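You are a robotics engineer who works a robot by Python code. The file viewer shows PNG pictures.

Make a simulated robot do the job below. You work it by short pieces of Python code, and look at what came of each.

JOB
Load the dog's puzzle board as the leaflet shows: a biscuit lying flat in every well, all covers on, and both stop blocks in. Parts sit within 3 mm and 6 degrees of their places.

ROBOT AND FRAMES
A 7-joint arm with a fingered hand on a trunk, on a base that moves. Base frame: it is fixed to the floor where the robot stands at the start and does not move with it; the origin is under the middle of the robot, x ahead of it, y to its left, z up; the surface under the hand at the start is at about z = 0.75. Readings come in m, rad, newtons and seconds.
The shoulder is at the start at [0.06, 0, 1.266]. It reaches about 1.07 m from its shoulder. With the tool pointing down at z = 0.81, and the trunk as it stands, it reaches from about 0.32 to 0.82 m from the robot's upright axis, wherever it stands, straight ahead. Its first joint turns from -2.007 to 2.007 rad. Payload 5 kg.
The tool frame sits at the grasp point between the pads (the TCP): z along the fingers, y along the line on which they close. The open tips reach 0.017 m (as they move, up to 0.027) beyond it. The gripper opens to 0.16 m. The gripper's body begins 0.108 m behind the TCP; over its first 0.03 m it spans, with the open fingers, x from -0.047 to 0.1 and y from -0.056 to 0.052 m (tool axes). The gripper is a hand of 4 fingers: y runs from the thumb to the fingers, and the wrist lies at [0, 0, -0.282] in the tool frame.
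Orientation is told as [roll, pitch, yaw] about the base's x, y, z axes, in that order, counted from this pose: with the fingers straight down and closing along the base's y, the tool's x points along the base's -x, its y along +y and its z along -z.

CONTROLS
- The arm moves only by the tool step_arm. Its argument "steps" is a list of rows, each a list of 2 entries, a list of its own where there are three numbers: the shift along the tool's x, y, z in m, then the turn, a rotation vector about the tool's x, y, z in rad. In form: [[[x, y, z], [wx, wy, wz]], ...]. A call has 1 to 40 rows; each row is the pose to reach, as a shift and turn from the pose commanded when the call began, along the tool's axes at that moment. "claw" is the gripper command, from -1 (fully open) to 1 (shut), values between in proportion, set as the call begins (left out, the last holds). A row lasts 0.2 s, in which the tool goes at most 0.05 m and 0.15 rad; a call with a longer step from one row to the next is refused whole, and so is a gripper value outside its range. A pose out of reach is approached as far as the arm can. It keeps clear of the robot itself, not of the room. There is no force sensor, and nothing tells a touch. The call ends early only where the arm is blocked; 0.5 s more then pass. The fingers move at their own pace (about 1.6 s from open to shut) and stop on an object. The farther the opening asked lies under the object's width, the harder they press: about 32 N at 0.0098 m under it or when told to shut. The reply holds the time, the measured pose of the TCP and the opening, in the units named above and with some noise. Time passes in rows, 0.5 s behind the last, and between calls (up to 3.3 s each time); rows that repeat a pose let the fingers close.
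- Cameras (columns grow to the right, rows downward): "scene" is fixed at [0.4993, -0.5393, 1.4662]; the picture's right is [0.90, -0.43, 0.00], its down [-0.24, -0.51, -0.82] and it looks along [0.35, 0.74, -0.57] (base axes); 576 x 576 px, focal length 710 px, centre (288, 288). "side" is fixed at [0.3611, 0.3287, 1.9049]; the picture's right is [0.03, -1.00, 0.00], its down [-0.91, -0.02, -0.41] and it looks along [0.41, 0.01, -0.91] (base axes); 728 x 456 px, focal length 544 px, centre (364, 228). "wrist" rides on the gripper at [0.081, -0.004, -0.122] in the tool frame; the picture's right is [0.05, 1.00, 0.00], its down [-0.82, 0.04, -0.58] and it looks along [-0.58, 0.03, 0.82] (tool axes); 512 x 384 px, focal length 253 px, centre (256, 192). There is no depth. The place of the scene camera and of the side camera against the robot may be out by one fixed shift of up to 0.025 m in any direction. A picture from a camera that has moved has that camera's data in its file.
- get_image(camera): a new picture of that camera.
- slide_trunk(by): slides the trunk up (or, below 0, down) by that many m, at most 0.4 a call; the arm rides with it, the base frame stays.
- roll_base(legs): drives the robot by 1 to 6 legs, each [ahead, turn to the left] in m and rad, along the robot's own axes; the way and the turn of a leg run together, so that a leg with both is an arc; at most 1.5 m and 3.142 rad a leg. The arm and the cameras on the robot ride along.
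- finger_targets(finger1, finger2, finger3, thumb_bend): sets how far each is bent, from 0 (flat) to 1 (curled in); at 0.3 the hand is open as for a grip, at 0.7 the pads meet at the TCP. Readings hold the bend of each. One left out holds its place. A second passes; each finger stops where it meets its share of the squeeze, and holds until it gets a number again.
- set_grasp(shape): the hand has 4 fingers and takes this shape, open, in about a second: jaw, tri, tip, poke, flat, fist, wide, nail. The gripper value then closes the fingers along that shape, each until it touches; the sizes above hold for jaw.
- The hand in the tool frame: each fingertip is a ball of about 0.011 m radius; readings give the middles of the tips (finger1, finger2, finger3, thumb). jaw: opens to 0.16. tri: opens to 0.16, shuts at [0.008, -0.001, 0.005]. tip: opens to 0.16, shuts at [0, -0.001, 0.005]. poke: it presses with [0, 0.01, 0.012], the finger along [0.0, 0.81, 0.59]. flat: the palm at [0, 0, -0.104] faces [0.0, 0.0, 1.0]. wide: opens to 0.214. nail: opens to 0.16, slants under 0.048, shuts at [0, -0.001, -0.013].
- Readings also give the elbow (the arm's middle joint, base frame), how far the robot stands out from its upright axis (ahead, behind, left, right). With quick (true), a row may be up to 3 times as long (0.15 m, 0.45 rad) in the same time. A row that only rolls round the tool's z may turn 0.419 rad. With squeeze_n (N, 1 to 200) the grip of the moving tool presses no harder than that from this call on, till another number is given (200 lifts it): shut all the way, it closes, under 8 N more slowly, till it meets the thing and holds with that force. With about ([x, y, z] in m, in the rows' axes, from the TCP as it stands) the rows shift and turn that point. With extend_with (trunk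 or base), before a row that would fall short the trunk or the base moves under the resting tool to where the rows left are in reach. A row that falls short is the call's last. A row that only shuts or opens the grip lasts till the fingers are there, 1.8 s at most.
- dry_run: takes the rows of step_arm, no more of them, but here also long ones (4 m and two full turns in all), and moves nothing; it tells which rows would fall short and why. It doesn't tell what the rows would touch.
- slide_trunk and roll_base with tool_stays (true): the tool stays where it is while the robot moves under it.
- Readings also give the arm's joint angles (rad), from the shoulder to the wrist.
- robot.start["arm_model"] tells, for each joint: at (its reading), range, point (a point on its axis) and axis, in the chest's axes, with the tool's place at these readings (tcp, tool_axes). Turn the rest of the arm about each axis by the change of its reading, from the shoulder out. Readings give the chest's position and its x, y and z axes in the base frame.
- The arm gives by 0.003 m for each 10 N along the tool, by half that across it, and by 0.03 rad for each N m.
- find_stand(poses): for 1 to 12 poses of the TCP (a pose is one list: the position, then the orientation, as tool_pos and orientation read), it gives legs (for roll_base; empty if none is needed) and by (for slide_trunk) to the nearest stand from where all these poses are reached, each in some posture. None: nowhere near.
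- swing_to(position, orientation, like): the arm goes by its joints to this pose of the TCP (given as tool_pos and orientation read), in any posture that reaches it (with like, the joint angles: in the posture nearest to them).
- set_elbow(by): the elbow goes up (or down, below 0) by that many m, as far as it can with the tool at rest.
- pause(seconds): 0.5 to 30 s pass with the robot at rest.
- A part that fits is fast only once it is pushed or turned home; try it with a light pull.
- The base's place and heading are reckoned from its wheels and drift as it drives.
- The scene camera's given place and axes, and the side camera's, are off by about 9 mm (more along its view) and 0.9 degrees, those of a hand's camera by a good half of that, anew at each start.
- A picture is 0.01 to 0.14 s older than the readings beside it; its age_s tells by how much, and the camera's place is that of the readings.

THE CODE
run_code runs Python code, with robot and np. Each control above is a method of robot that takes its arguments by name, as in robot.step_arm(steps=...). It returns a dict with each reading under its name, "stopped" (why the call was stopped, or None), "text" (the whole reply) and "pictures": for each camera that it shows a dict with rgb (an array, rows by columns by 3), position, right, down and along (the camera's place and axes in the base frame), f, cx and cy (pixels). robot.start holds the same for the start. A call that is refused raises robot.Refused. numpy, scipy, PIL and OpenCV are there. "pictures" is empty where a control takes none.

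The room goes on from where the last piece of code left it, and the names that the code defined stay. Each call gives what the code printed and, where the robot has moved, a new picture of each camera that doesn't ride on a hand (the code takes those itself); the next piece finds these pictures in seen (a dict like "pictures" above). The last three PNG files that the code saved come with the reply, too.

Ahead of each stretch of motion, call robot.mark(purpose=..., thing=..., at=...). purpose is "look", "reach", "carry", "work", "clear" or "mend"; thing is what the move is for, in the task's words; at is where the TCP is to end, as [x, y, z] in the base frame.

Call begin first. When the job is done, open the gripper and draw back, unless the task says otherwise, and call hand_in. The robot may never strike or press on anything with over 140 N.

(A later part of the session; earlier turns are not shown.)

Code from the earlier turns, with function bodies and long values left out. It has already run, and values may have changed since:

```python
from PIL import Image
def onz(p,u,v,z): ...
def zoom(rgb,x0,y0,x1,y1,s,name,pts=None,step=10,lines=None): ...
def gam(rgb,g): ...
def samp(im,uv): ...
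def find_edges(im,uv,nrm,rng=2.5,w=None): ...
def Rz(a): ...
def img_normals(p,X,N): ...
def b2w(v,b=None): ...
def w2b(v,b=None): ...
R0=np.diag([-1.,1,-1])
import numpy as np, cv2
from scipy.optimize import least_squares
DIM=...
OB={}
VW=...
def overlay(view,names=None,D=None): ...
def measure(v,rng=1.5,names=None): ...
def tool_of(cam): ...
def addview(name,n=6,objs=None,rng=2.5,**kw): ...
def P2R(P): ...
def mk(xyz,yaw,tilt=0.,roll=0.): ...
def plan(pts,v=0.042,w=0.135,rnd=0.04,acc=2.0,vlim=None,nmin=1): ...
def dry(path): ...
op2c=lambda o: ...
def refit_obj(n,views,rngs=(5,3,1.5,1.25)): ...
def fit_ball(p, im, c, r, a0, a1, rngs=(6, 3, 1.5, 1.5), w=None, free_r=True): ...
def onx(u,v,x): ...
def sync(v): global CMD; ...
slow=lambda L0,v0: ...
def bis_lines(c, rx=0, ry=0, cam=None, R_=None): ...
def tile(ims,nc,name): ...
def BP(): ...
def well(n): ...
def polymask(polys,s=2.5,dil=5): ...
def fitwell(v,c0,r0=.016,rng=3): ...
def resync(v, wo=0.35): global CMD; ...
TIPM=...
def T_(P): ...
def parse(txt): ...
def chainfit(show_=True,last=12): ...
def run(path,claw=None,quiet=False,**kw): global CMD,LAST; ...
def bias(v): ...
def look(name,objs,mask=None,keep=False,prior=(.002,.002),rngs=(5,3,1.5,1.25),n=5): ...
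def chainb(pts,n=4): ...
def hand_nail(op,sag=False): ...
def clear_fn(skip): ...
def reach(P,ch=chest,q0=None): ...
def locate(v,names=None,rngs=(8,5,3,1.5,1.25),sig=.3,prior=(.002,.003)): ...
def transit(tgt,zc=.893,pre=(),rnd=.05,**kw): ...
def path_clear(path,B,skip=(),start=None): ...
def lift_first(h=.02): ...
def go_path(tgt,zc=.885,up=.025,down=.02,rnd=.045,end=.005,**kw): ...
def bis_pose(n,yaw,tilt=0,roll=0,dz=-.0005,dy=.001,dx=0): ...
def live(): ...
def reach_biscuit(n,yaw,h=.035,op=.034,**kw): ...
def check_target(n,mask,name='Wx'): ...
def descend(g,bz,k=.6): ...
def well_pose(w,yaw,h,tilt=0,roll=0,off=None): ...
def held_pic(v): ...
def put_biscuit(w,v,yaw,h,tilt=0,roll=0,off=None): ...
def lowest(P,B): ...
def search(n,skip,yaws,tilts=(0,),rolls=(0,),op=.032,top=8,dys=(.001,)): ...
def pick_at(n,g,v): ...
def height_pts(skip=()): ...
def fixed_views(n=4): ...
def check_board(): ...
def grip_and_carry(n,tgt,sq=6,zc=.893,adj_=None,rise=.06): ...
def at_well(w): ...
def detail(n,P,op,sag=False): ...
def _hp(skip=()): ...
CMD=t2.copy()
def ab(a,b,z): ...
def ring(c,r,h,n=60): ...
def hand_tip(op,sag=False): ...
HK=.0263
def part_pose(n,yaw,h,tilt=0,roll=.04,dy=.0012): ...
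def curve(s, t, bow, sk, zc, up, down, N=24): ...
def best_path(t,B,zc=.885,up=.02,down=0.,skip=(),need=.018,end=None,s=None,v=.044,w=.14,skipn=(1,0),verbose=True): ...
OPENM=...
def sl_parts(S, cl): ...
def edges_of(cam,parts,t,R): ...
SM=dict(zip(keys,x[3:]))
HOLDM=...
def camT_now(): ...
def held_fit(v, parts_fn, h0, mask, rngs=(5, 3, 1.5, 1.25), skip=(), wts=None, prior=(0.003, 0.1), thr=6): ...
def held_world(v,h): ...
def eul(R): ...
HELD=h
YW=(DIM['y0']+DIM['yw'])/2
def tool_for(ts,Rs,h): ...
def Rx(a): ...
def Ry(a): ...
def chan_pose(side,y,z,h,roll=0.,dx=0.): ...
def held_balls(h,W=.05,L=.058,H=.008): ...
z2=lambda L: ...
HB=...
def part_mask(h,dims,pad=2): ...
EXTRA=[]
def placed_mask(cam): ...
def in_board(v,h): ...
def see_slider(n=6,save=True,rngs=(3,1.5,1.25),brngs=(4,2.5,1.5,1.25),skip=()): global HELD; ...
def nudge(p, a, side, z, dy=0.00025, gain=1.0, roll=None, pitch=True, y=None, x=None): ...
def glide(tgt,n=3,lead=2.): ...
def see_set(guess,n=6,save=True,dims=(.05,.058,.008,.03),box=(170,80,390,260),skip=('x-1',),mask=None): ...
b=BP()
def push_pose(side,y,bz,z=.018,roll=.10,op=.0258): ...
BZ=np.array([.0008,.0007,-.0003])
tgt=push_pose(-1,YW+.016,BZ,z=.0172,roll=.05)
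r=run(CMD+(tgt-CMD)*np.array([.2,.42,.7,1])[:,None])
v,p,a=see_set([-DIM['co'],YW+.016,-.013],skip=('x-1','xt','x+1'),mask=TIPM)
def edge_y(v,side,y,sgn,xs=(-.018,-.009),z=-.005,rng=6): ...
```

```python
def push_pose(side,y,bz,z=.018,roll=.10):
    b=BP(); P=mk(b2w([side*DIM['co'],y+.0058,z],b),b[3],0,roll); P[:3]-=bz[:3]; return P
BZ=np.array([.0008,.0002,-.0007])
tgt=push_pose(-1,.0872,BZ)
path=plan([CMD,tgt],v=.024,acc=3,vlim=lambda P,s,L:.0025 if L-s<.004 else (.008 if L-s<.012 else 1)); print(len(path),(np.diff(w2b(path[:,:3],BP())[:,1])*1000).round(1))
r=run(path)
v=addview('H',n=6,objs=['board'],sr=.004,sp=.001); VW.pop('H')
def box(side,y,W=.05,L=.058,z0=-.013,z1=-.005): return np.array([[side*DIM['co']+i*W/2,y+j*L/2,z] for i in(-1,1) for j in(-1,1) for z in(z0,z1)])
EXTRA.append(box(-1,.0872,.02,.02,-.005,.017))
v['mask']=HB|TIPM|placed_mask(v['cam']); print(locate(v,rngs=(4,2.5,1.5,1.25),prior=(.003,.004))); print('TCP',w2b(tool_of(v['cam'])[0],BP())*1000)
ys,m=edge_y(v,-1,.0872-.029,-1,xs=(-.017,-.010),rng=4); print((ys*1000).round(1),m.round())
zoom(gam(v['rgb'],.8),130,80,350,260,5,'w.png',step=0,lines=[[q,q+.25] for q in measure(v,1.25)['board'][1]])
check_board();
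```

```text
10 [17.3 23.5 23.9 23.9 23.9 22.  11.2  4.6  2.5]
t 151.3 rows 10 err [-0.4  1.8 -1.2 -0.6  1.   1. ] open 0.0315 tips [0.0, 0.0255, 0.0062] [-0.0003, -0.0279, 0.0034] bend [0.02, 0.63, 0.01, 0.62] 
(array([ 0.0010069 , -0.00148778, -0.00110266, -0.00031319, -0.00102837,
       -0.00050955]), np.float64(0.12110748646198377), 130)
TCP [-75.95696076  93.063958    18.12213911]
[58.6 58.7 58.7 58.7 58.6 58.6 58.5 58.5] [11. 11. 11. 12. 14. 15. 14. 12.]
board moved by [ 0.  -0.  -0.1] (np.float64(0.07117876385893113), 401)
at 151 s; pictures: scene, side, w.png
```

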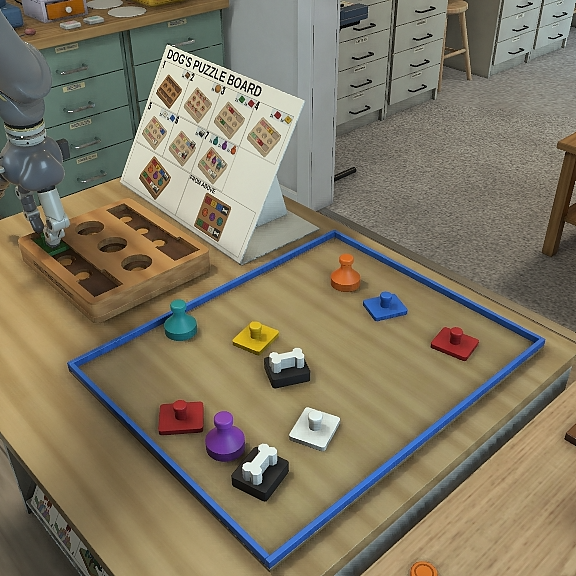

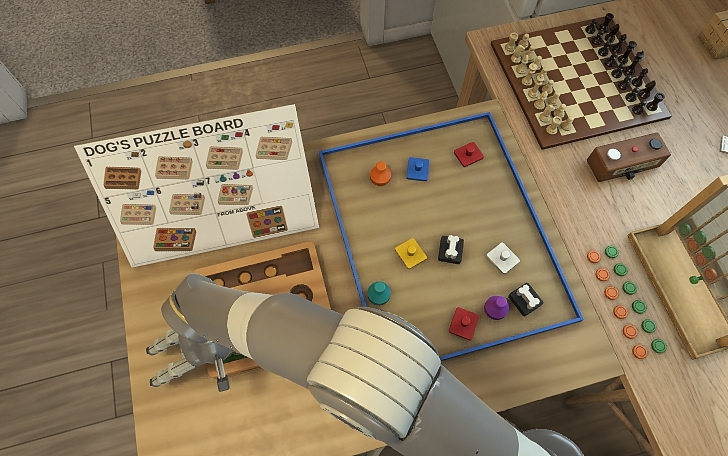

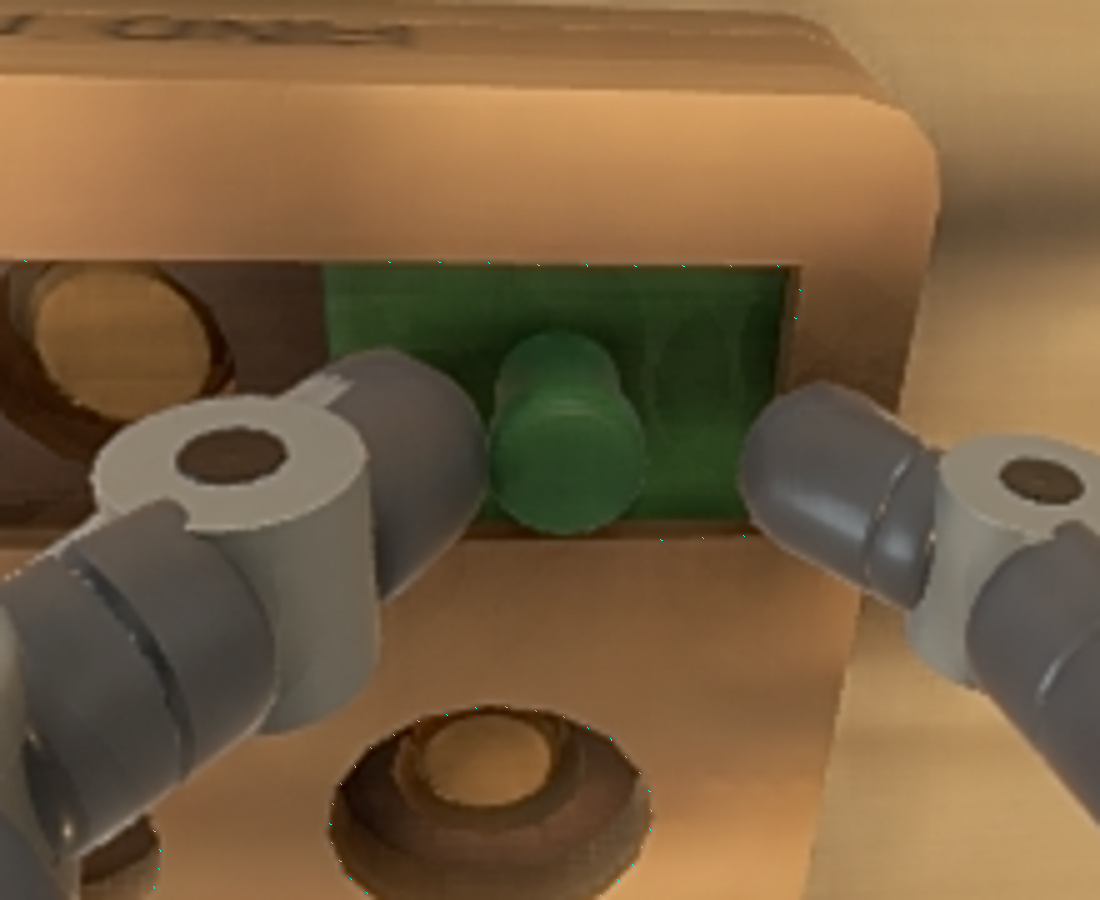

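```python
PLACED=[]
def add_placed(side_x,y,r,h):
    a=np.linspace(0,2*np.pi,16,endpoint=False)
    PLACED.append(b2w(np.array([[side_x+q*np.cos(t),y+q*np.sin(t),z] for t in a for q in(r,r/2) for z in np.arange(h,0,-.004)]),BP()))
add_placed(-DIM['co'],.0872,.0095,.017)
if '_height_pts' not in globals(): _height_pts=height_pts
def height_pts(skip=()):
    P,Ln=_height_pts(skip)
    if PLACED: Q=np.vstack(PLACED); P=np.vstack([P,Q]); Ln=np.r_[Ln,['placed']*len(Q)]
    return P,Ln
f=clear_fn(('redF',))
for yaw in(.3,.36,.40,.44,.48,.51,.56):
    g=part_pose('redF',yaw,HK); print(yaw,[(round(d*1000,1),str(n)) for d,n in(f(g[:3],P2R(g),[b for b in hand_tip(.032,s) if abs(b[0][1])>.05]) for s in(False,True))])
```

```text
0.3 [(np.float64(13.4), 'blue'), (np.float64(12.2), 'blue')]
0.36 [(np.float64(17.2), 'blue'), (np.float64(12.5), 'blue')]
0.4 [(np.float64(13.7), 'blue'), (np.float64(10.6), 'blue')]
0.44 [(np.float64(10.8), 'blue'), (np.float64(8.9), 'blue')]
0.48 [(np.float64(9.0), 'blue'), (np.float64(5.5), 'blue')]
0.51 [(np.float64(8.4), 'blue'), (np.float64(3.3), 'blue')]
0.56 [(np.float64(8.8), 'blue'), (np.float64(1.0), 'blue')]
at 151 s; pictures: none, as the robot has not moved
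```

```python
def reach_part(n,yaw,thing,h=HK,op=.032,hv=.024,roll=.04,back=(0,-.002,0),up=.022,zc=.88,go=True,need=.02,tilt=0,dy=.0012):
    g=part_pose(n,yaw,h,roll=roll,tilt=tilt,dy=dy); hov=g.copy(); hov[2]+=hv
    s=CMD.copy(); s[:3]+=Rz(CMD[3])@np.array(back,float)
    path=best_path(hov,hand_tip(op),zc=zc,up=up,down=.008,need=need,end=.006,skipn=(1,1),s=s)
    print('whole way',path_clear(path[1:],hand_tip(op),start=path[0]),dry(path).split('\n')[0])
    if go:
        robot.mark(purpose='reach',thing=thing,at=g[:3].round(4).tolist()); run(path,claw=op2c(op))
    return g,path
g,path=reach_part('redF',.44,'red slider',go=False); print(path.round(3))
```

```text
bow 0 skew 0 clear 0.0224 placed rows 19
whole way (0.0118, 'placed', 0) every row is in reach
[[0.577 0.591 0.86  0.297 0.    0.1  ]
 [0.602 0.565 0.876 0.304 0.    0.097]
 [0.632 0.535 0.88  0.313 0.    0.093]
 [0.662 0.504 0.88  0.322 0.    0.09 ]
 [0.692 0.473 0.88  0.33  0.    0.086]
 [0.722 0.443 0.88  0.339 0.    0.082]
 [0.752 0.412 0.88  0.347 0.    0.079]
 [0.782 0.381 0.88  0.356 0.    0.075]
 [0.812 0.351 0.88  0.364 0.    0.072]
 [0.841 0.32  0.88  0.373 0.    0.068]
 [0.871 0.289 0.88  0.382 0.    0.064]
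 [0.901 0.258 0.88  0.39  0.    0.061]
 [0.931 0.228 0.88  0.399 0.    0.057]
 [0.961 0.197 0.88  0.407 0.    0.054]
 [0.991 0.166 0.88  0.416 0.    0.05 ]
 [1.021 0.136 0.88  0.425 0.    0.046]
 [1.05  0.106 0.87  0.433 0.    0.043]
 [1.071 0.084 0.848 0.439 0.    0.04 ]
 [1.075 0.081 0.837 0.44  0.    0.04 ]]
at 151 s; pictures: scene, side
```

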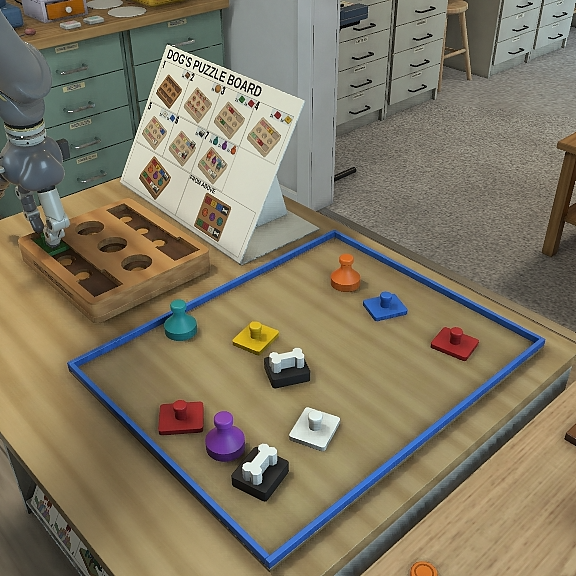

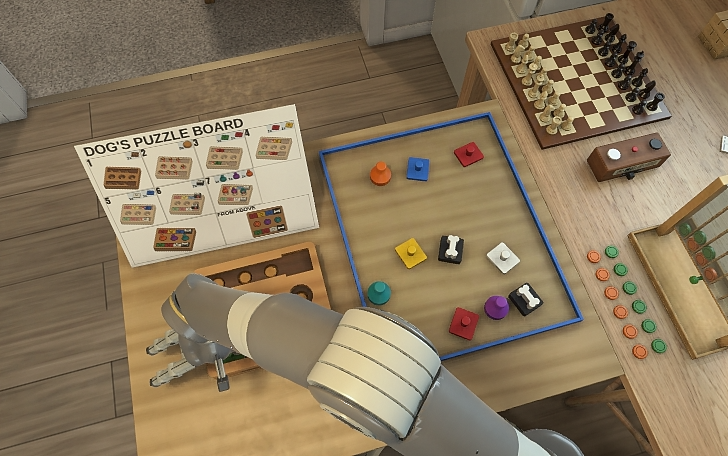

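```python
def reach_part(n,yaw,thing,h=HK,op=.031,claw=None,hv=.024,roll=.04,back=(0,-.002,0),up=.024,zc=.88,go=True,need=.02,tilt=0,dy=.0012):
    g=part_pose(n,yaw,h,roll=roll,tilt=tilt,dy=dy); hov=g.copy(); hov[2]+=hv
    s=CMD.copy(); s[:3]+=Rz(CMD[3])@np.array(back,float)
    path=best_path(hov,hand_tip(op),zc=zc,up=up,down=.008,need=need,end=.006,skipn=(1,1),s=s)
    c=path_clear(path[1:],hand_tip(op),start=path[0]); d=dry(path).split('\n')[0]; print('whole way',c,d)
    if go:
        assert c[0]>.006 and d.startswith('every'); robot.mark(purpose='reach',thing=thing,at=g[:3].round(4).tolist()); run(path,claw=claw)
    return g,path
def knob_in_tool(v,p,z=.021):
    t,R=tool_of(v['cam']); k=R.T@(np.r_[p[:2],DIM['zt']+z]-t); print('knob in tool',(k*1000).round(1),'h',round((t[2]-DIM['zt'])*1000,1)); return k
g,path=reach_part('redF',.44,'red slider')
v,p1=check_target('redF',TIPM); knob_in_tool(v,p1)
zoom(v['rgb'],0,0,512,384,2,'w.png',step=0,lines=[[p,p+.3] for p in overlay(v,live())])
```

```text
bow 0 skew 0 clear 0.0225 placed rows 19
whole way (0.0121, 'placed', 0) every row is in reach
t 155.6 rows 19 err [ 0.8 -1.1 -0.9 -6.   2.   2. ] open 0.0315 tips [0.0, 0.0255, 0.0062] [-0.0003, -0.0279, 0.0034] bend [0.02, 0.63, 0.01, 0.62] 
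Wx fit [ 1.1  1.3  1.2  0.4 -0.1  0.7] 0.14 49 bias [ 1.7 -2.6 -1.1 -3.1  2.1 -1.5]
redF seen off by [ 1.4  0.3 -0.7] (np.float64(0.08159004673672371), 24)
knob in tool [-0.9  0.4 28.3] h 49.2
at 156 s; pictures: scene, side, w.png
```

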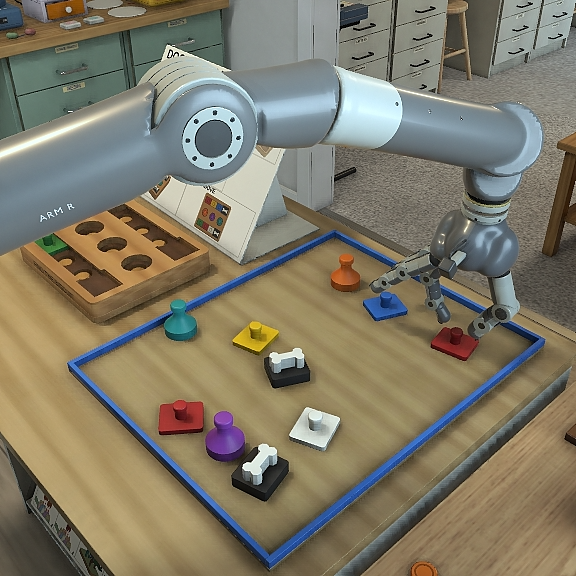

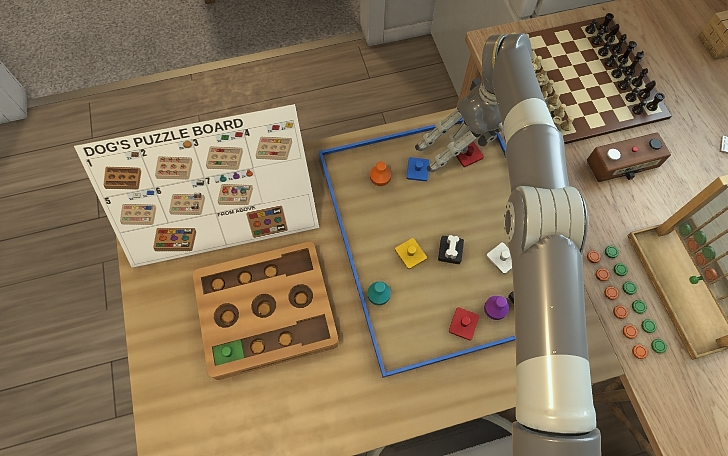

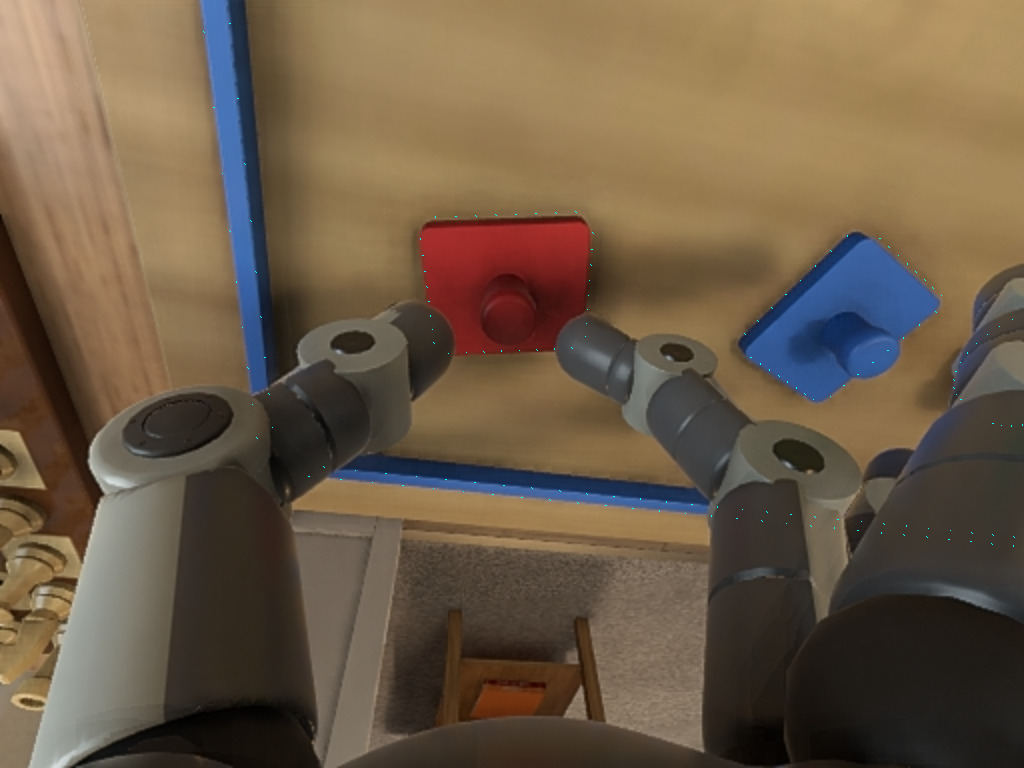

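```python
def fit_on_table(v,n,parts_fn,mask=TIPM,p0=None,rngs=(3,1.5,1.25),wts={'head':.4}):
    x=np.array(OB[n]['p'] if p0 is None else p0,float); c=v['cam']; cl=Rz(x[2]).T@(c['position']-np.r_[x[:2],DIM['zt']]); parts=parts_fn(cl)
    mdl=lambda x:edges_of(c,parts,np.r_[x[:2],DIM['zt']],Rz(x[2]))
    for rng in rngs:
        uv,nn,lab=mdl(x); e,m=find_edges(v['im'],uv,nn,rng); e2,m2=find_edges(v['im'],uv,nn,min(rng,1.8)); k=np.isin(lab,['xt','x-1','x+1']); e[k]=e2[k]; m[k]=m2[k]
        ok=(m>6)&~mask[e[:,1].astype(int),e[:,0].astype(int)]; w=np.array([wts.get(l,1.) for l in lab])
        s=least_squares(lambda y:(((mdl(y)[0]-e)*nn).sum(1)*w)[ok],x,loss='cauchy',f_scale=max(.25,rng/5),x_scale=1e-3); x=s.x
    print(n,'off by',((x-OB[n]['p'])*1000).round(1),'res',np.median(np.abs(s.fun)).round(2),ok.sum()); return x
slf=lambda cl:sl_parts(SM,cl)
p2=fit_on_table(v,'redF',slf,p0=p1); knob_in_tool(v,p2)
OB['redF']['p']=p2; g=part_pose('redF',.44,HK); bz=bias(v); tgt=g.copy(); tgt[:3]-=bz[:3]*[.6,.6,.5]
r=run(glide(tgt,4))
v=look('Wx',[o for o in live() if o!='redF'],TIPM); p2=fit_on_table(v,'redF',slf); k=knob_in_tool(v,p2)
zoom(gam(v['rgb'],.8),150,80,370,260,5,'w.png',step=0)
```

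```text
redF off by [ 1.  -0.2 -0.7] res 0.19 120
knob in tool [-0.3  0.1 28.3] h 49.2
t 156.7 rows 4 err [-0.9 -0.5 -0.9 -4.   4.   1. ] open 0.0315 tips [0.0, 0.0255, 0.0062] [-0.0003, -0.0279, 0.0034] bend [0.02, 0.63, 0.01, 0.62] 
Wx fit [ 0.4 -1.4  0.9 -0.3  0.2 -0.1] 0.28 44 bias [ 1.2 -1.  -0.3 -2.   5.2 -1.5]
redF off by [-0.1 -0.2 -0.8] res 0.21 104
knob in tool [ 0.6 -1.9  5.5] h 26.5
at 157 s; pictures: scene, side, w.png
```

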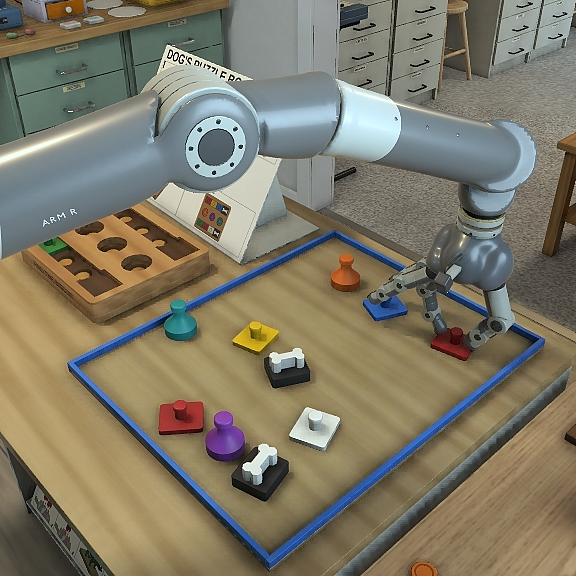

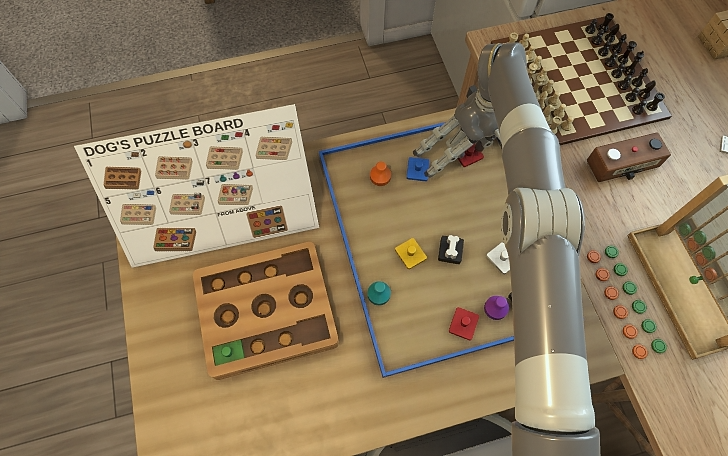

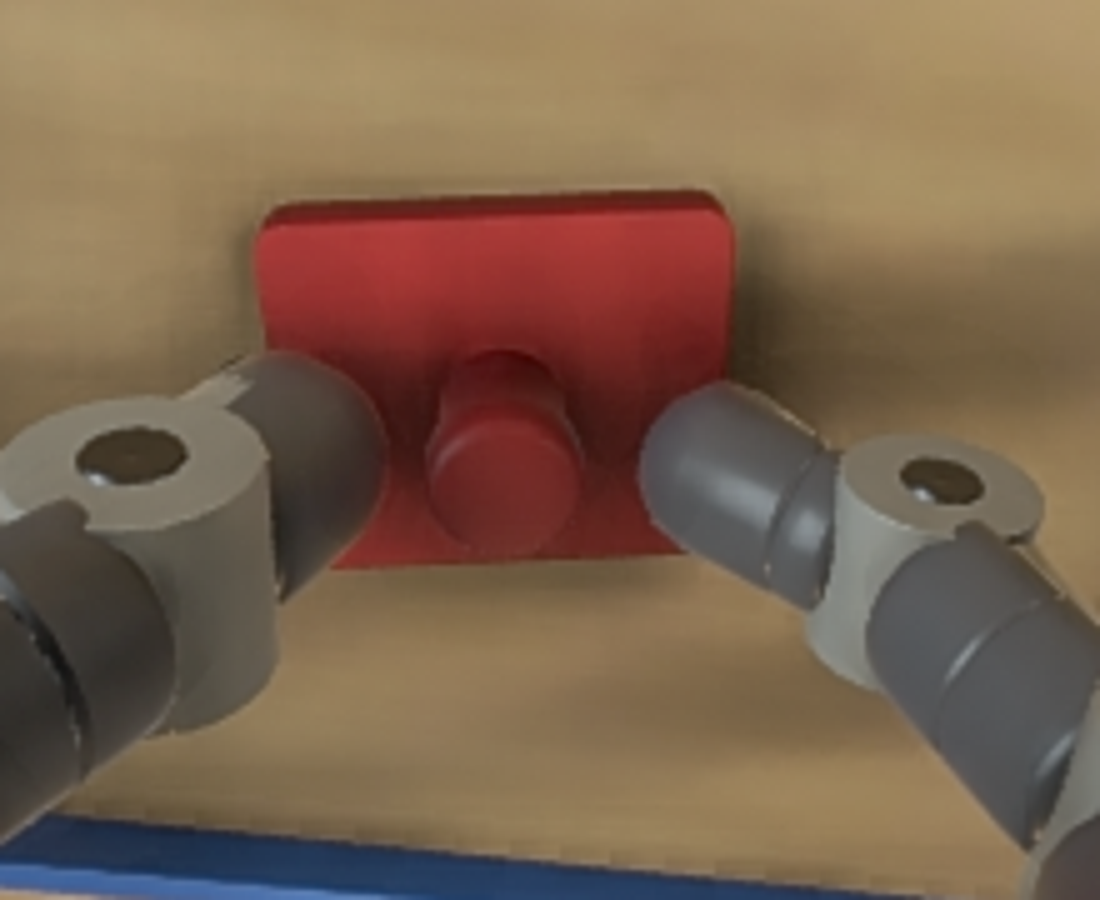

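```python
def grip_part(n,parts_fn,mask,p,squeeze=10,box=(190,100,320,210)):
    global HELD
    r=run([CMD,CMD],claw=1,squeeze_n=squeeze)
    v=look('Wx',[o for o in live() if o!=n],TIPM,n=6); t,R=tool_of(v['cam']); h0=(R.T@(np.r_[p[:2],DIM['zt']]-t),R.T@Rz(p[2]))
    if h0[1][0,0]>0: h0=(h0[0],h0[1]@Rz(np.pi))
    best=None
    for ro in(0,.05,.1):
        h,I=held_fit(v,parts_fn,(h0[0]-[0,0,ro*.025],h0[1]@Rx(ro)),mask,wts={'head':.5})
        if best is None or I['res']/I['n']<best[1]['res']/best[1]['n']: best=(h,I)
    h,I=best; HELD=h; tw,Rw=held_world(v,h)
    print('held',(h[0]*1000).round(2),eul(R0@h[1]).round(3),'moved',((tw-np.r_[p[:2],DIM['zt']])*1000).round(1),eul(Rw).round(3),'res',round(I['res'],2),I['n'])
    zoom(gam(v['rgb'],.7),*box,8,'w.png',step=0,lines=[[q,q+.15] for q in I['e']]); return v
v=grip_part('redF',slf,HOLDM,p2)
```

```text
t 158.4 rows 2 err [-1.  -0.5 -1.1 -4.   4.   1. ] open 0.0167 tips [0.0004, 0.0159, 0.0056] [-0.0002, -0.0212, 0.0027] bend [0.16, 0.68, 0.13, 0.65] 
Wx fit [ 0.2 -1.3  0.7 -0.3  0.3  0.2] 0.14 41 bias [ 1.  -1.  -0.8 -2.1  5.  -1.7]
held [-2.000e-02 -1.840e+00  2.643e+01] [ 0.091 -0.019 -0.   ] moved [ 0.   1.1 -0.5] [ 0.529 -0.027  0.037] res 0.08 94
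at 158 s; pictures: scene, side, w.png
```

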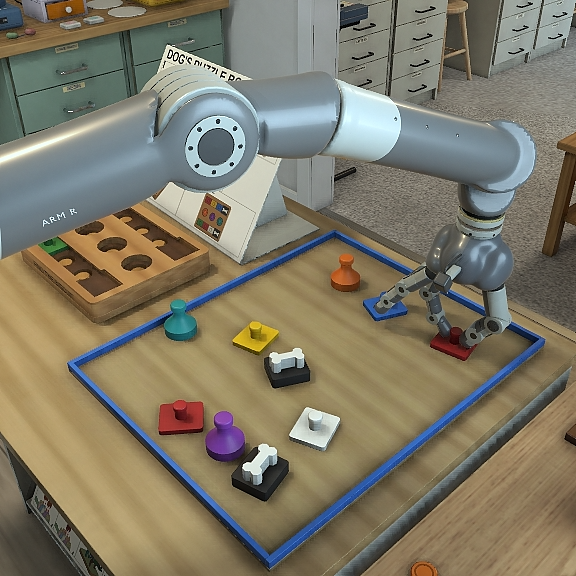

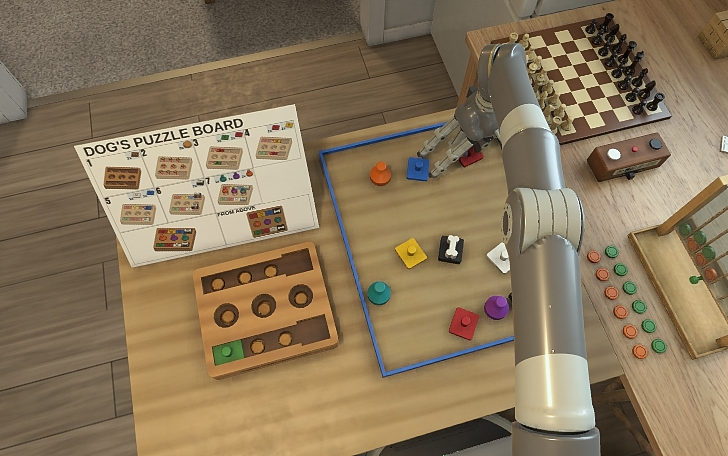

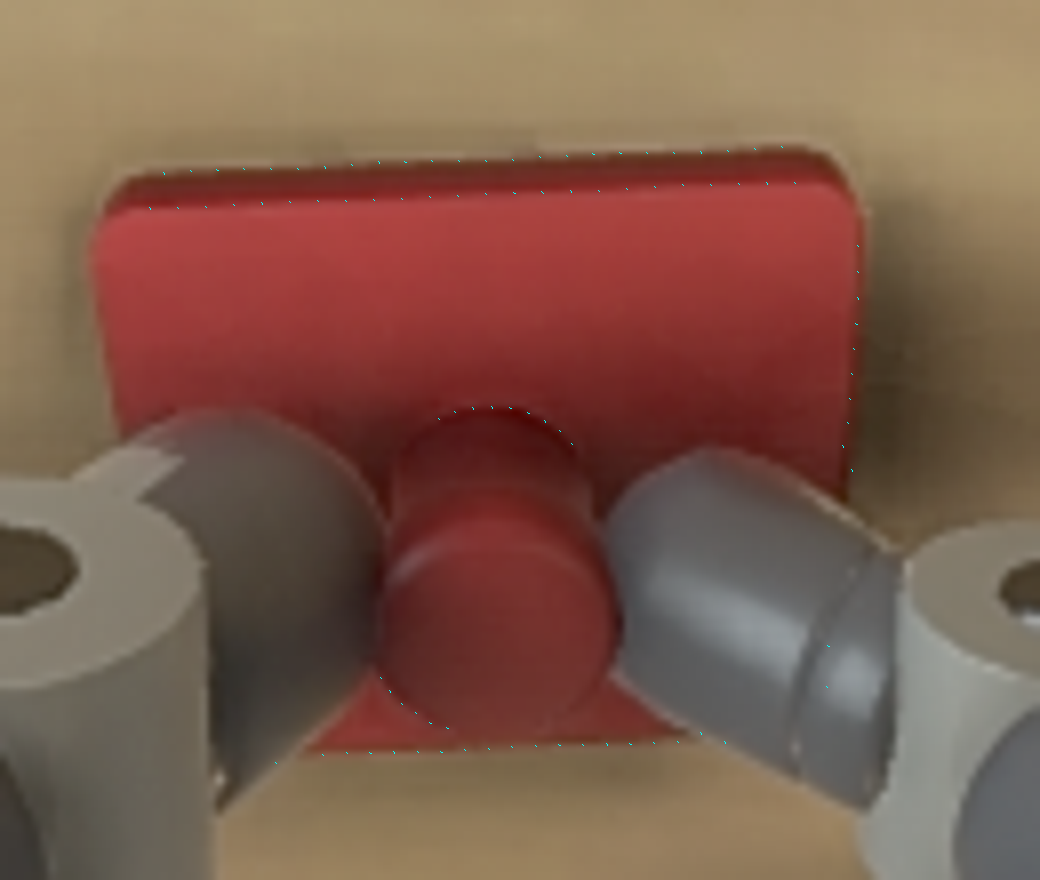

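```python
def held_best(v,parts_fn,h0,mask,starts=None,**kw):
    best=None
    for dz in(0,-.0025):
        for dy in(-.0015,0,.0015):
            for ro in(-.05,0,.06):
                h,I=held_fit(v,parts_fn,(h0[0]+[0,dy,dz],h0[1]@Rx(ro)),mask,wts={'head':.5},rngs=(3,2,1.5,1.25),**kw)
                c=camT_now(); uv,n,lab=edges_of(c,parts_fn(h[1].T@(c['position']-h[0])),*h); e,m=find_edges(v['im'],uv,n,1.25)
                ok=(m>6)&~mask[e[:,1].astype(int),e[:,0].astype(int)]; sc=np.exp(-(((uv-e)*n).sum(1)/.35)**2)[ok].sum()
                if best is None or sc>best[0]: best=(sc,h,I)
    return best[1],best[2]
def show_held(v,I,box=(190,100,320,210)): zoom(gam(v['rgb'],.7),*box,8,'w.png',step=0,lines=[[q,q+.15] for q in I['e']])
h,I=held_best(v,slf,HELD,HOLDM); tw,Rw=held_world(v,h)
print('held',(h[0]*1000).round(2),eul(R0@h[1]).round(3),'moved',((tw-np.r_[p2[:2],DIM['zt']])*1000).round(1),eul(Rw).round(3),'res',round(I['res'],2),I['n'],I['by']); show_held(v,I)
```

```text
held [-0.03 -1.83 26.45] [ 0.092 -0.019  0.001] moved [ 0.   1.2 -0.5] [ 0.529 -0.028  0.039] res 0.08 94 {np.str_('foot'): (9, 0.03), np.str_('head'): (6, -0.09), np.str_('x+1'): (19, 0.03), np.str_('x-1'): (24, 0.05), np.str_('xt'): (24, -0.04), np.str_('y+1'): (12, 0.05)}
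at 158 s; pictures: w.png
```

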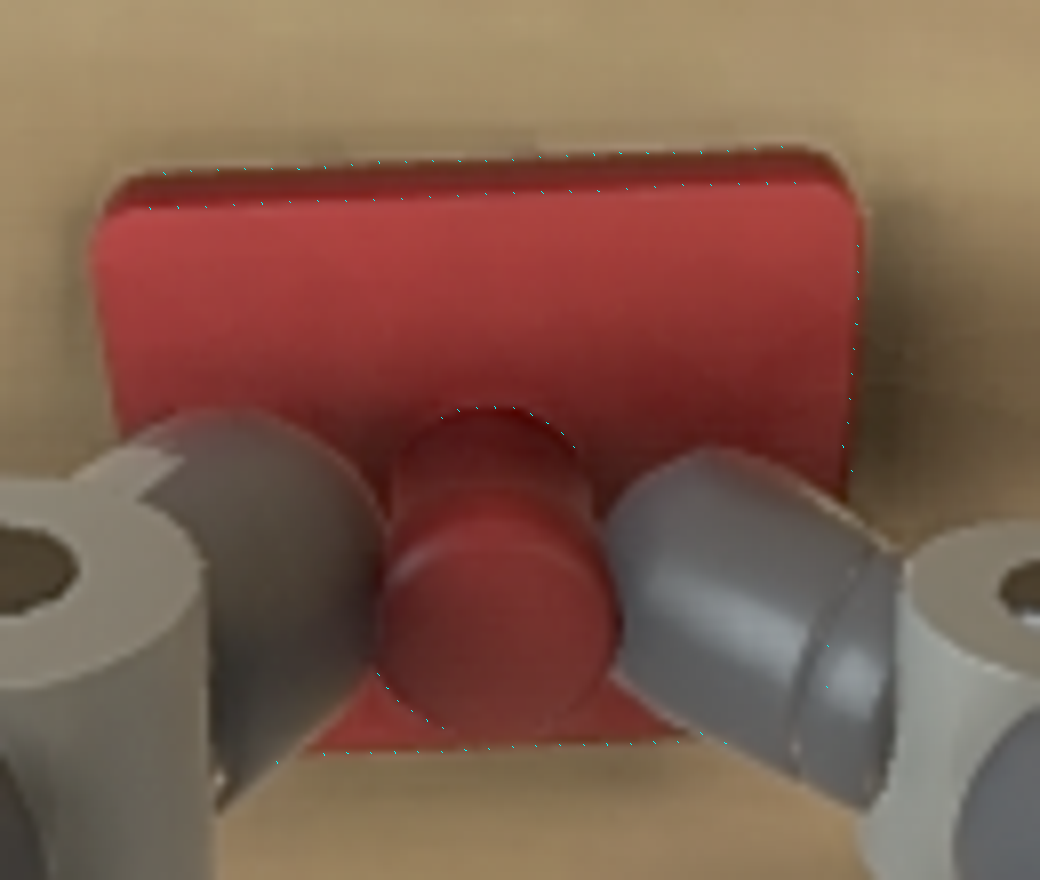

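```python
c=camT_now(); uv,n,lab=edges_of(c,slf(h[1].T@(c['position']-h[0])),*h)
t=np.arange(-5,5.1,1)
for L_ in('y-1','y+1','x+1','x-1'):
    i=np.where((lab==L_)&~HOLDM[uv[:,1].astype(int),uv[:,0].astype(int)])[0]; i=i[1:6] if L_[0]=='y' else i[4:-4]
    pr=samp(v['im'],uv[i][:,None,:]+t[None,:,None]*n[i][:,None,:]).mean(0); print(L_,uv[i].mean(0).round(1)); print(' Y ',(pr@[.299,.587,.114]).round()); print(' R-G',(pr@[1,-1,0]).round())
print(v['rgb'][140,196:208].T)
```

```text
y-1 [206.8 164.9]
 Y  [75. 81. 86. 90. 94. 96. 96. 97. 97. 98. 98.]
 R-G [10. 10.  9.  9.  9.  8.  8.  8.  8.  8.  8.]
y+1 [296.8 140.4]
 Y  [49. 49. 49. 49. 47. 42. 38. 37. 37. 37. 38.]
 R-G [79. 79. 79. 77. 71. 56. 37. 22. 15. 13. 13.]
x+1 [252.8 193.5]
 Y  [45. 47. 47. 48. 50. 61. 71. 73. 74. 76. 78.]
 R-G [45. 49. 52. 52. 47. 37. 27. 21. 20. 20. 21.]
x-1 [249.1 119.9]
 Y  [ 62.  49.  40.  39.  46.  68.  89.  95.  97. 101. 105.]
 R-G [95. 80. 65. 53. 43. 33. 27. 24. 24. 24. 25.]
[[103  96  90  89  93 100 104 116 124 127 127 127]
 [ 83  77  72  71  72  68  50  38  34  33  33  33]
 [ 56  51  47  47  49  47  36  32  31  31  31  31]]
at 158 s; pictures: none, as the robot has not moved
```

```python
o=v['rgb'].copy(); ims=[]
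for m in(HOLDM,HB,TIPM,OPENM):
    q=o.copy(); q[m]=(q[m]*.5+[0,100,0]).astype(np.uint8); ims.append(q)
Image.fromarray(np.vstack([np.hstack(ims[:2]),np.hstack(ims[2:])])).save('m.png')
```

```text
at 158 s; pictures: m.png
```

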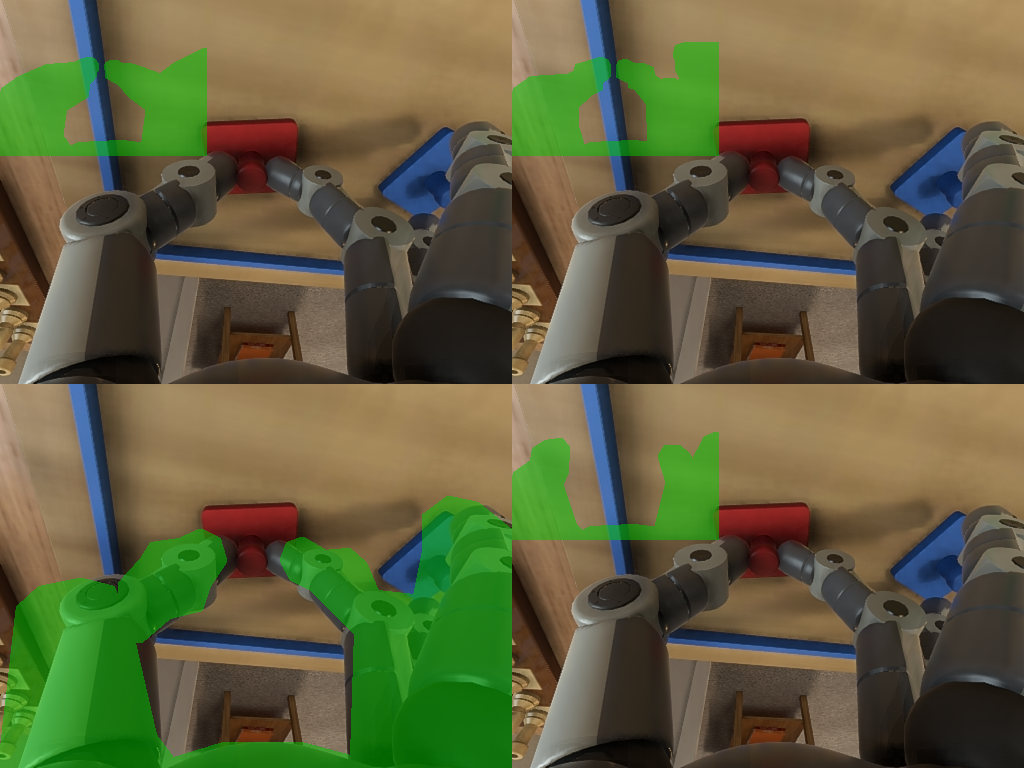

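```python
PM=lambda P:polymask(P,1,1)
HB=PM([z2([(390,440),(365,395),(320,380),(270,395),(210,412),(120,440),(105,490),(35,530),(0,525)])+[(110,185),(60,192),(50,225),(15,384),(180,384),(165,320)]+z2([(105,780),(230,665),(315,625),(320,570),(385,510)]),
 z2([(475,440),(500,408),(540,400),(600,430),(680,430),(762,465),(772,528),(835,578),(900,565),(960,565),(1005,598),(1038,550),(990,450),(1000,400),(972,340),(992,275),(1070,245),(1120,250)])+[(512,110),(512,384),(340,384)]+z2([(750,1050),(742,760),(632,625),(585,605),(585,575),(480,520)]),[(150,384),(200,362),(300,355),(380,365),(380,384)]])
HOLDM=HB|PM([[(190,160),(203,153),(212,150),(224,149),(233,154),(239,163),(238,176),(237,186),(229,196),(219,206),(190,206)],[(303,166),(290,156),(278,154),(269,160),(266,168),(268,176),(268,188),(280,197),(298,205)]])
HOLDM=cv2.dilate(HOLDM.astype(np.uint8),np.ones((2,2),np.uint8))>0
h,I=held_best(v,slf,HELD,HOLDM); tw,Rw=held_world(v,h)
print('held',(h[0]*1000).round(2),eul(R0@h[1]).round(3),'moved',((tw-np.r_[p2[:2],DIM['zt']])*1000).round(1),eul(Rw).round(3),'res',round(I['res'],2),I['n'],I['by']); show_held(v,I)
q=v['rgb'].copy(); q[HOLDM]=(q[HOLDM]*.5+[0,100,0]).astype(np.uint8); Image.fromarray(q).resize((1024,768)).save('m.png')
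```

```text
held [ 0.04 -2.02 26.29] [ 0.085 -0.017 -0.021] moved [ 0.   0.9 -0.3] [ 0.522 -0.025  0.017] res 0.08 90 {np.str_('foot'): (9, 0.05), np.str_('head'): (3, -0.17), np.str_('x+1'): (14, 0.04), np.str_('x-1'): (24, 0.07), np.str_('xt'): (24, -0.05), np.str_('y+1'): (10, 0.01), np.str_('y-1'): (6, -0.04)}
at 158 s; pictures: w.png, m.png
```

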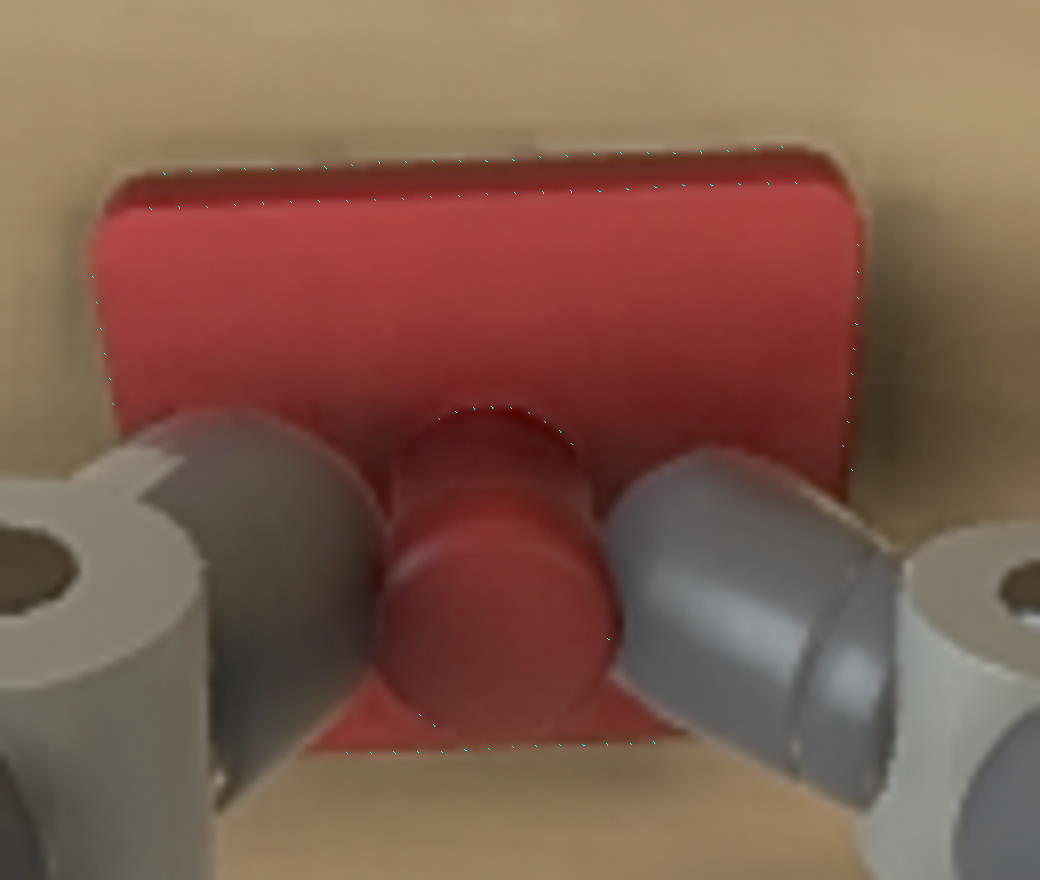

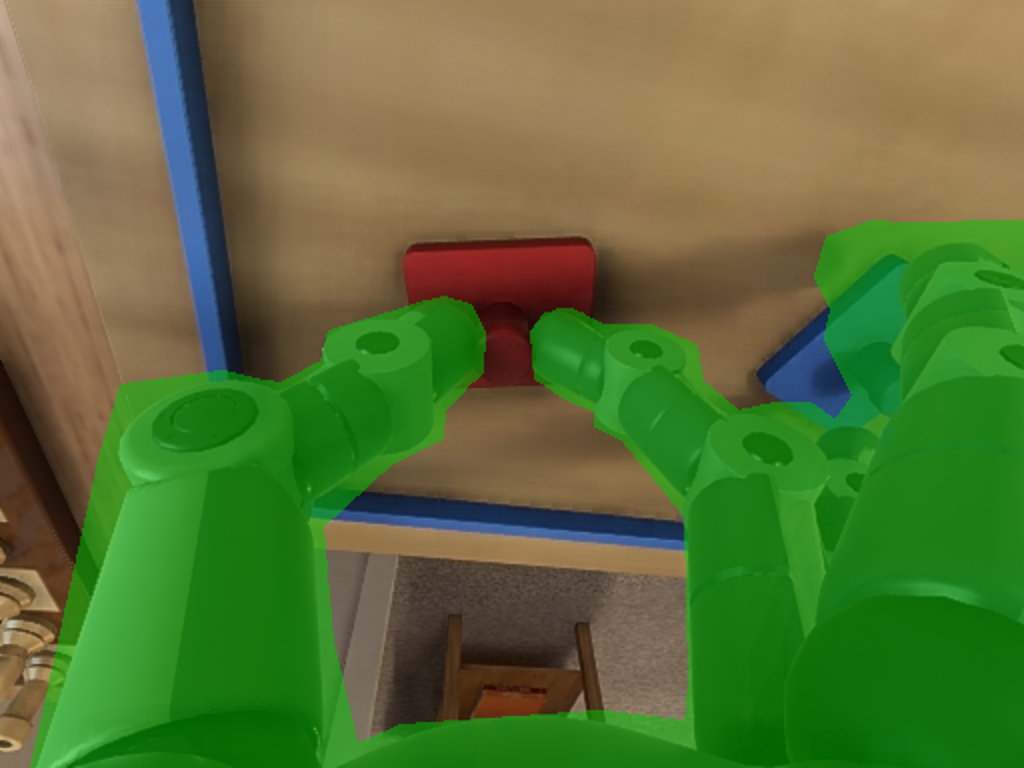

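```python
HELD=h; OB['redF']['gone']=True
def carry_slider(side,thing,z=.008,hroll=.03,zc=.895,go=True):
    ro=eul(R0@HELD[1])[2]; hov=chan_pose(side,YW,z,HELD,roll=float(np.clip(ro+hroll,-.02,.06)) if ro<.06 else ro); hov[:3]-=[.0004,.0007,-.0003]
    B=hand_tip(.018,True)+held_balls(HELD)
    path=best_path(hov,B,zc=zc,up=.03,down=.012,need=.02,end=.005,skipn=(1,1)); path=np.vstack([path[:-1],path[-1]+[0,0,.0025,0,0,0],path[-1]])
    c=path_clear(path[1:-3],B,start=path[0]); d=dry(path).split('\n')[0]; print('hover',hov.round(4),'whole way',c,d)
    if go:
        assert c[0]>.006 and d.startswith('every')
        robot.mark(purpose='carry',thing=thing,at=(hov[:3]-[0,0,z+.01]).round(4).tolist()); run(path)
    return path
carry_slider(1,'red slider'); v,p,a=see_slider()
```

```text
bow 0 skew 0 clear 0.0259 leaflet rows 15
hover [ 0.773   0.468   0.8573  0.2126 -0.0197  0.0284] whole way (0.0251, 'blue', 0) every row is in reach
t 162.0 rows 16 err [-1.1  0.2 -0.2 -3.6 -0.3  2.6] open 0.0166 tips [0.0004, 0.0159, 0.0056] [-0.0002, -0.0212, 0.0027] bend [0.27, 0.68, 0.27, 0.65] 
held [ 0.09 -1.98 25.93] [ 0.089 -0.009 -0.036] res 0.08 95 | board fit [ 1.1 -1.9  0.1 -0.8 -0.5  3.9] 0.17 78 bias [-0.8 -0.1  0.5  4.   1.7  0.5]
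slider from the opening [-1.31 -0.34  9.17] yaw,pitch,roll [ 0.0091  0.0068 -0.0052]
at 162 s; pictures: scene, side, w.png
```

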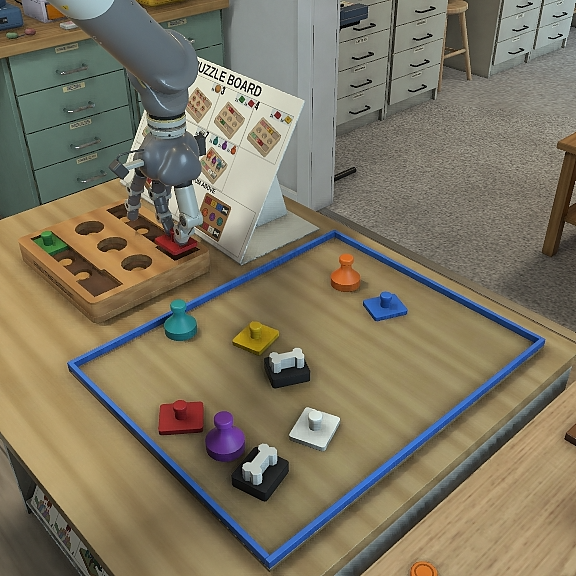

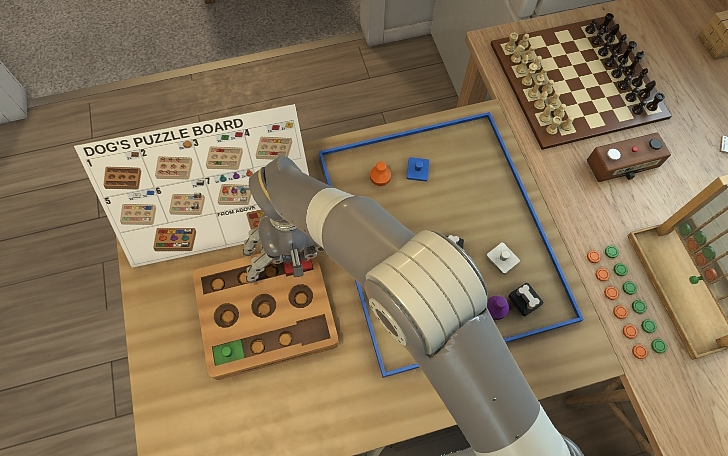

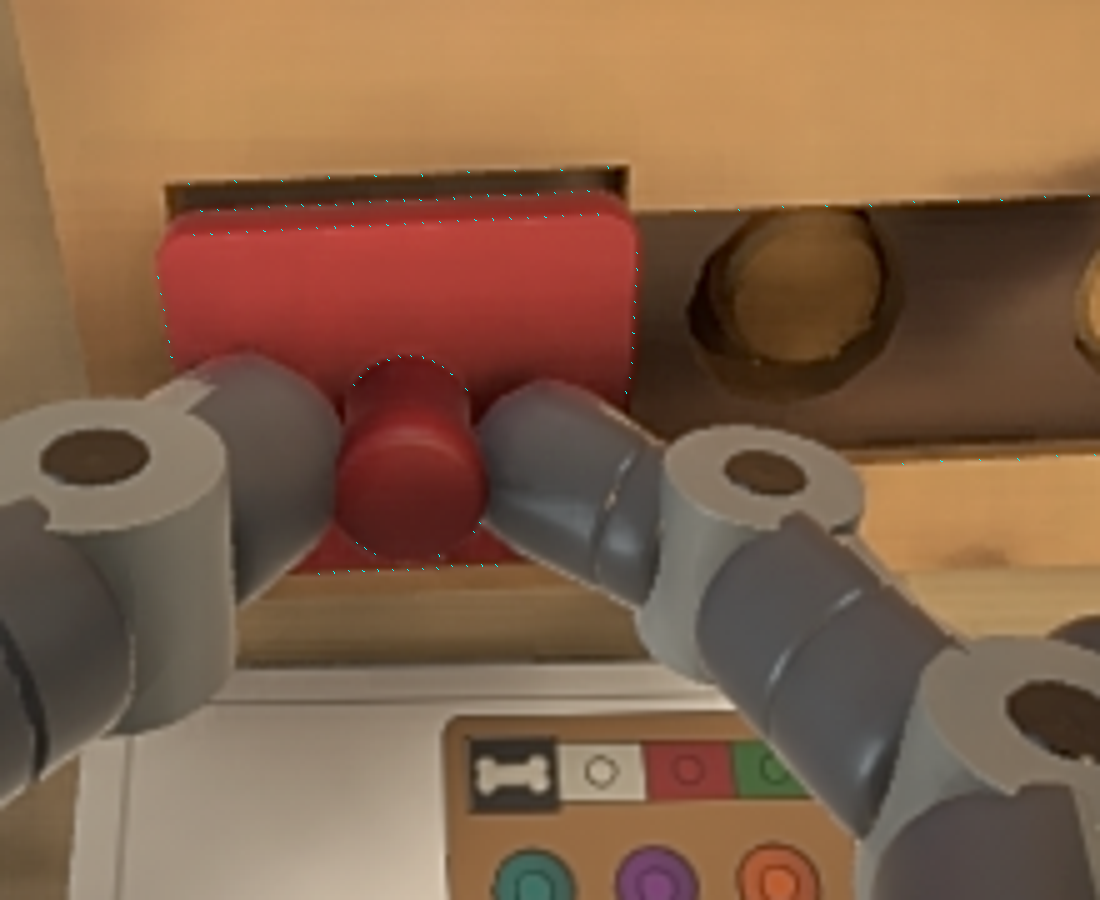

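```python
tgt=nudge(p,a,1,.0025,gain=.6,pitch=False,dy=0); print(((tgt-CMD)*1000).round(1))
r=run(glide(tgt,3)); v,p,a=see_slider()
zoom(gam(v['rgb'],.8),0,0,512,260,2.5,'f.png',step=0,lines=[[q,q+.4] for q in measure(v,1.25)['board'][1]])
```

```text
[ 0.7  0.4 -6.7 -9.1  0.  -0. ]
t 162.8 rows 3 err [-0.3  0.8  0.4 -3.5 -0.3  1.6] open 0.0166 tips [0.0004, 0.0159, 0.0056] [-0.0002, -0.0212, 0.0027] bend [0.27, 0.68, 0.27, 0.65] 
held [ 0.05 -1.98 25.94] [ 0.088 -0.011 -0.039] res 0.08 95 | board fit [ 0.9  0.7 -0.2 -0.5 -1.3  0.4] 0.16 70 bias [ 0.3 -0.1  0.6 -2.5  1.2 -3.2]
slider from the opening [ 0.45 -0.55  2.61] yaw,pitch,roll [-0.0079  0.0049 -0.0118]
at 163 s; pictures: scene, side, w.png, f.png
```

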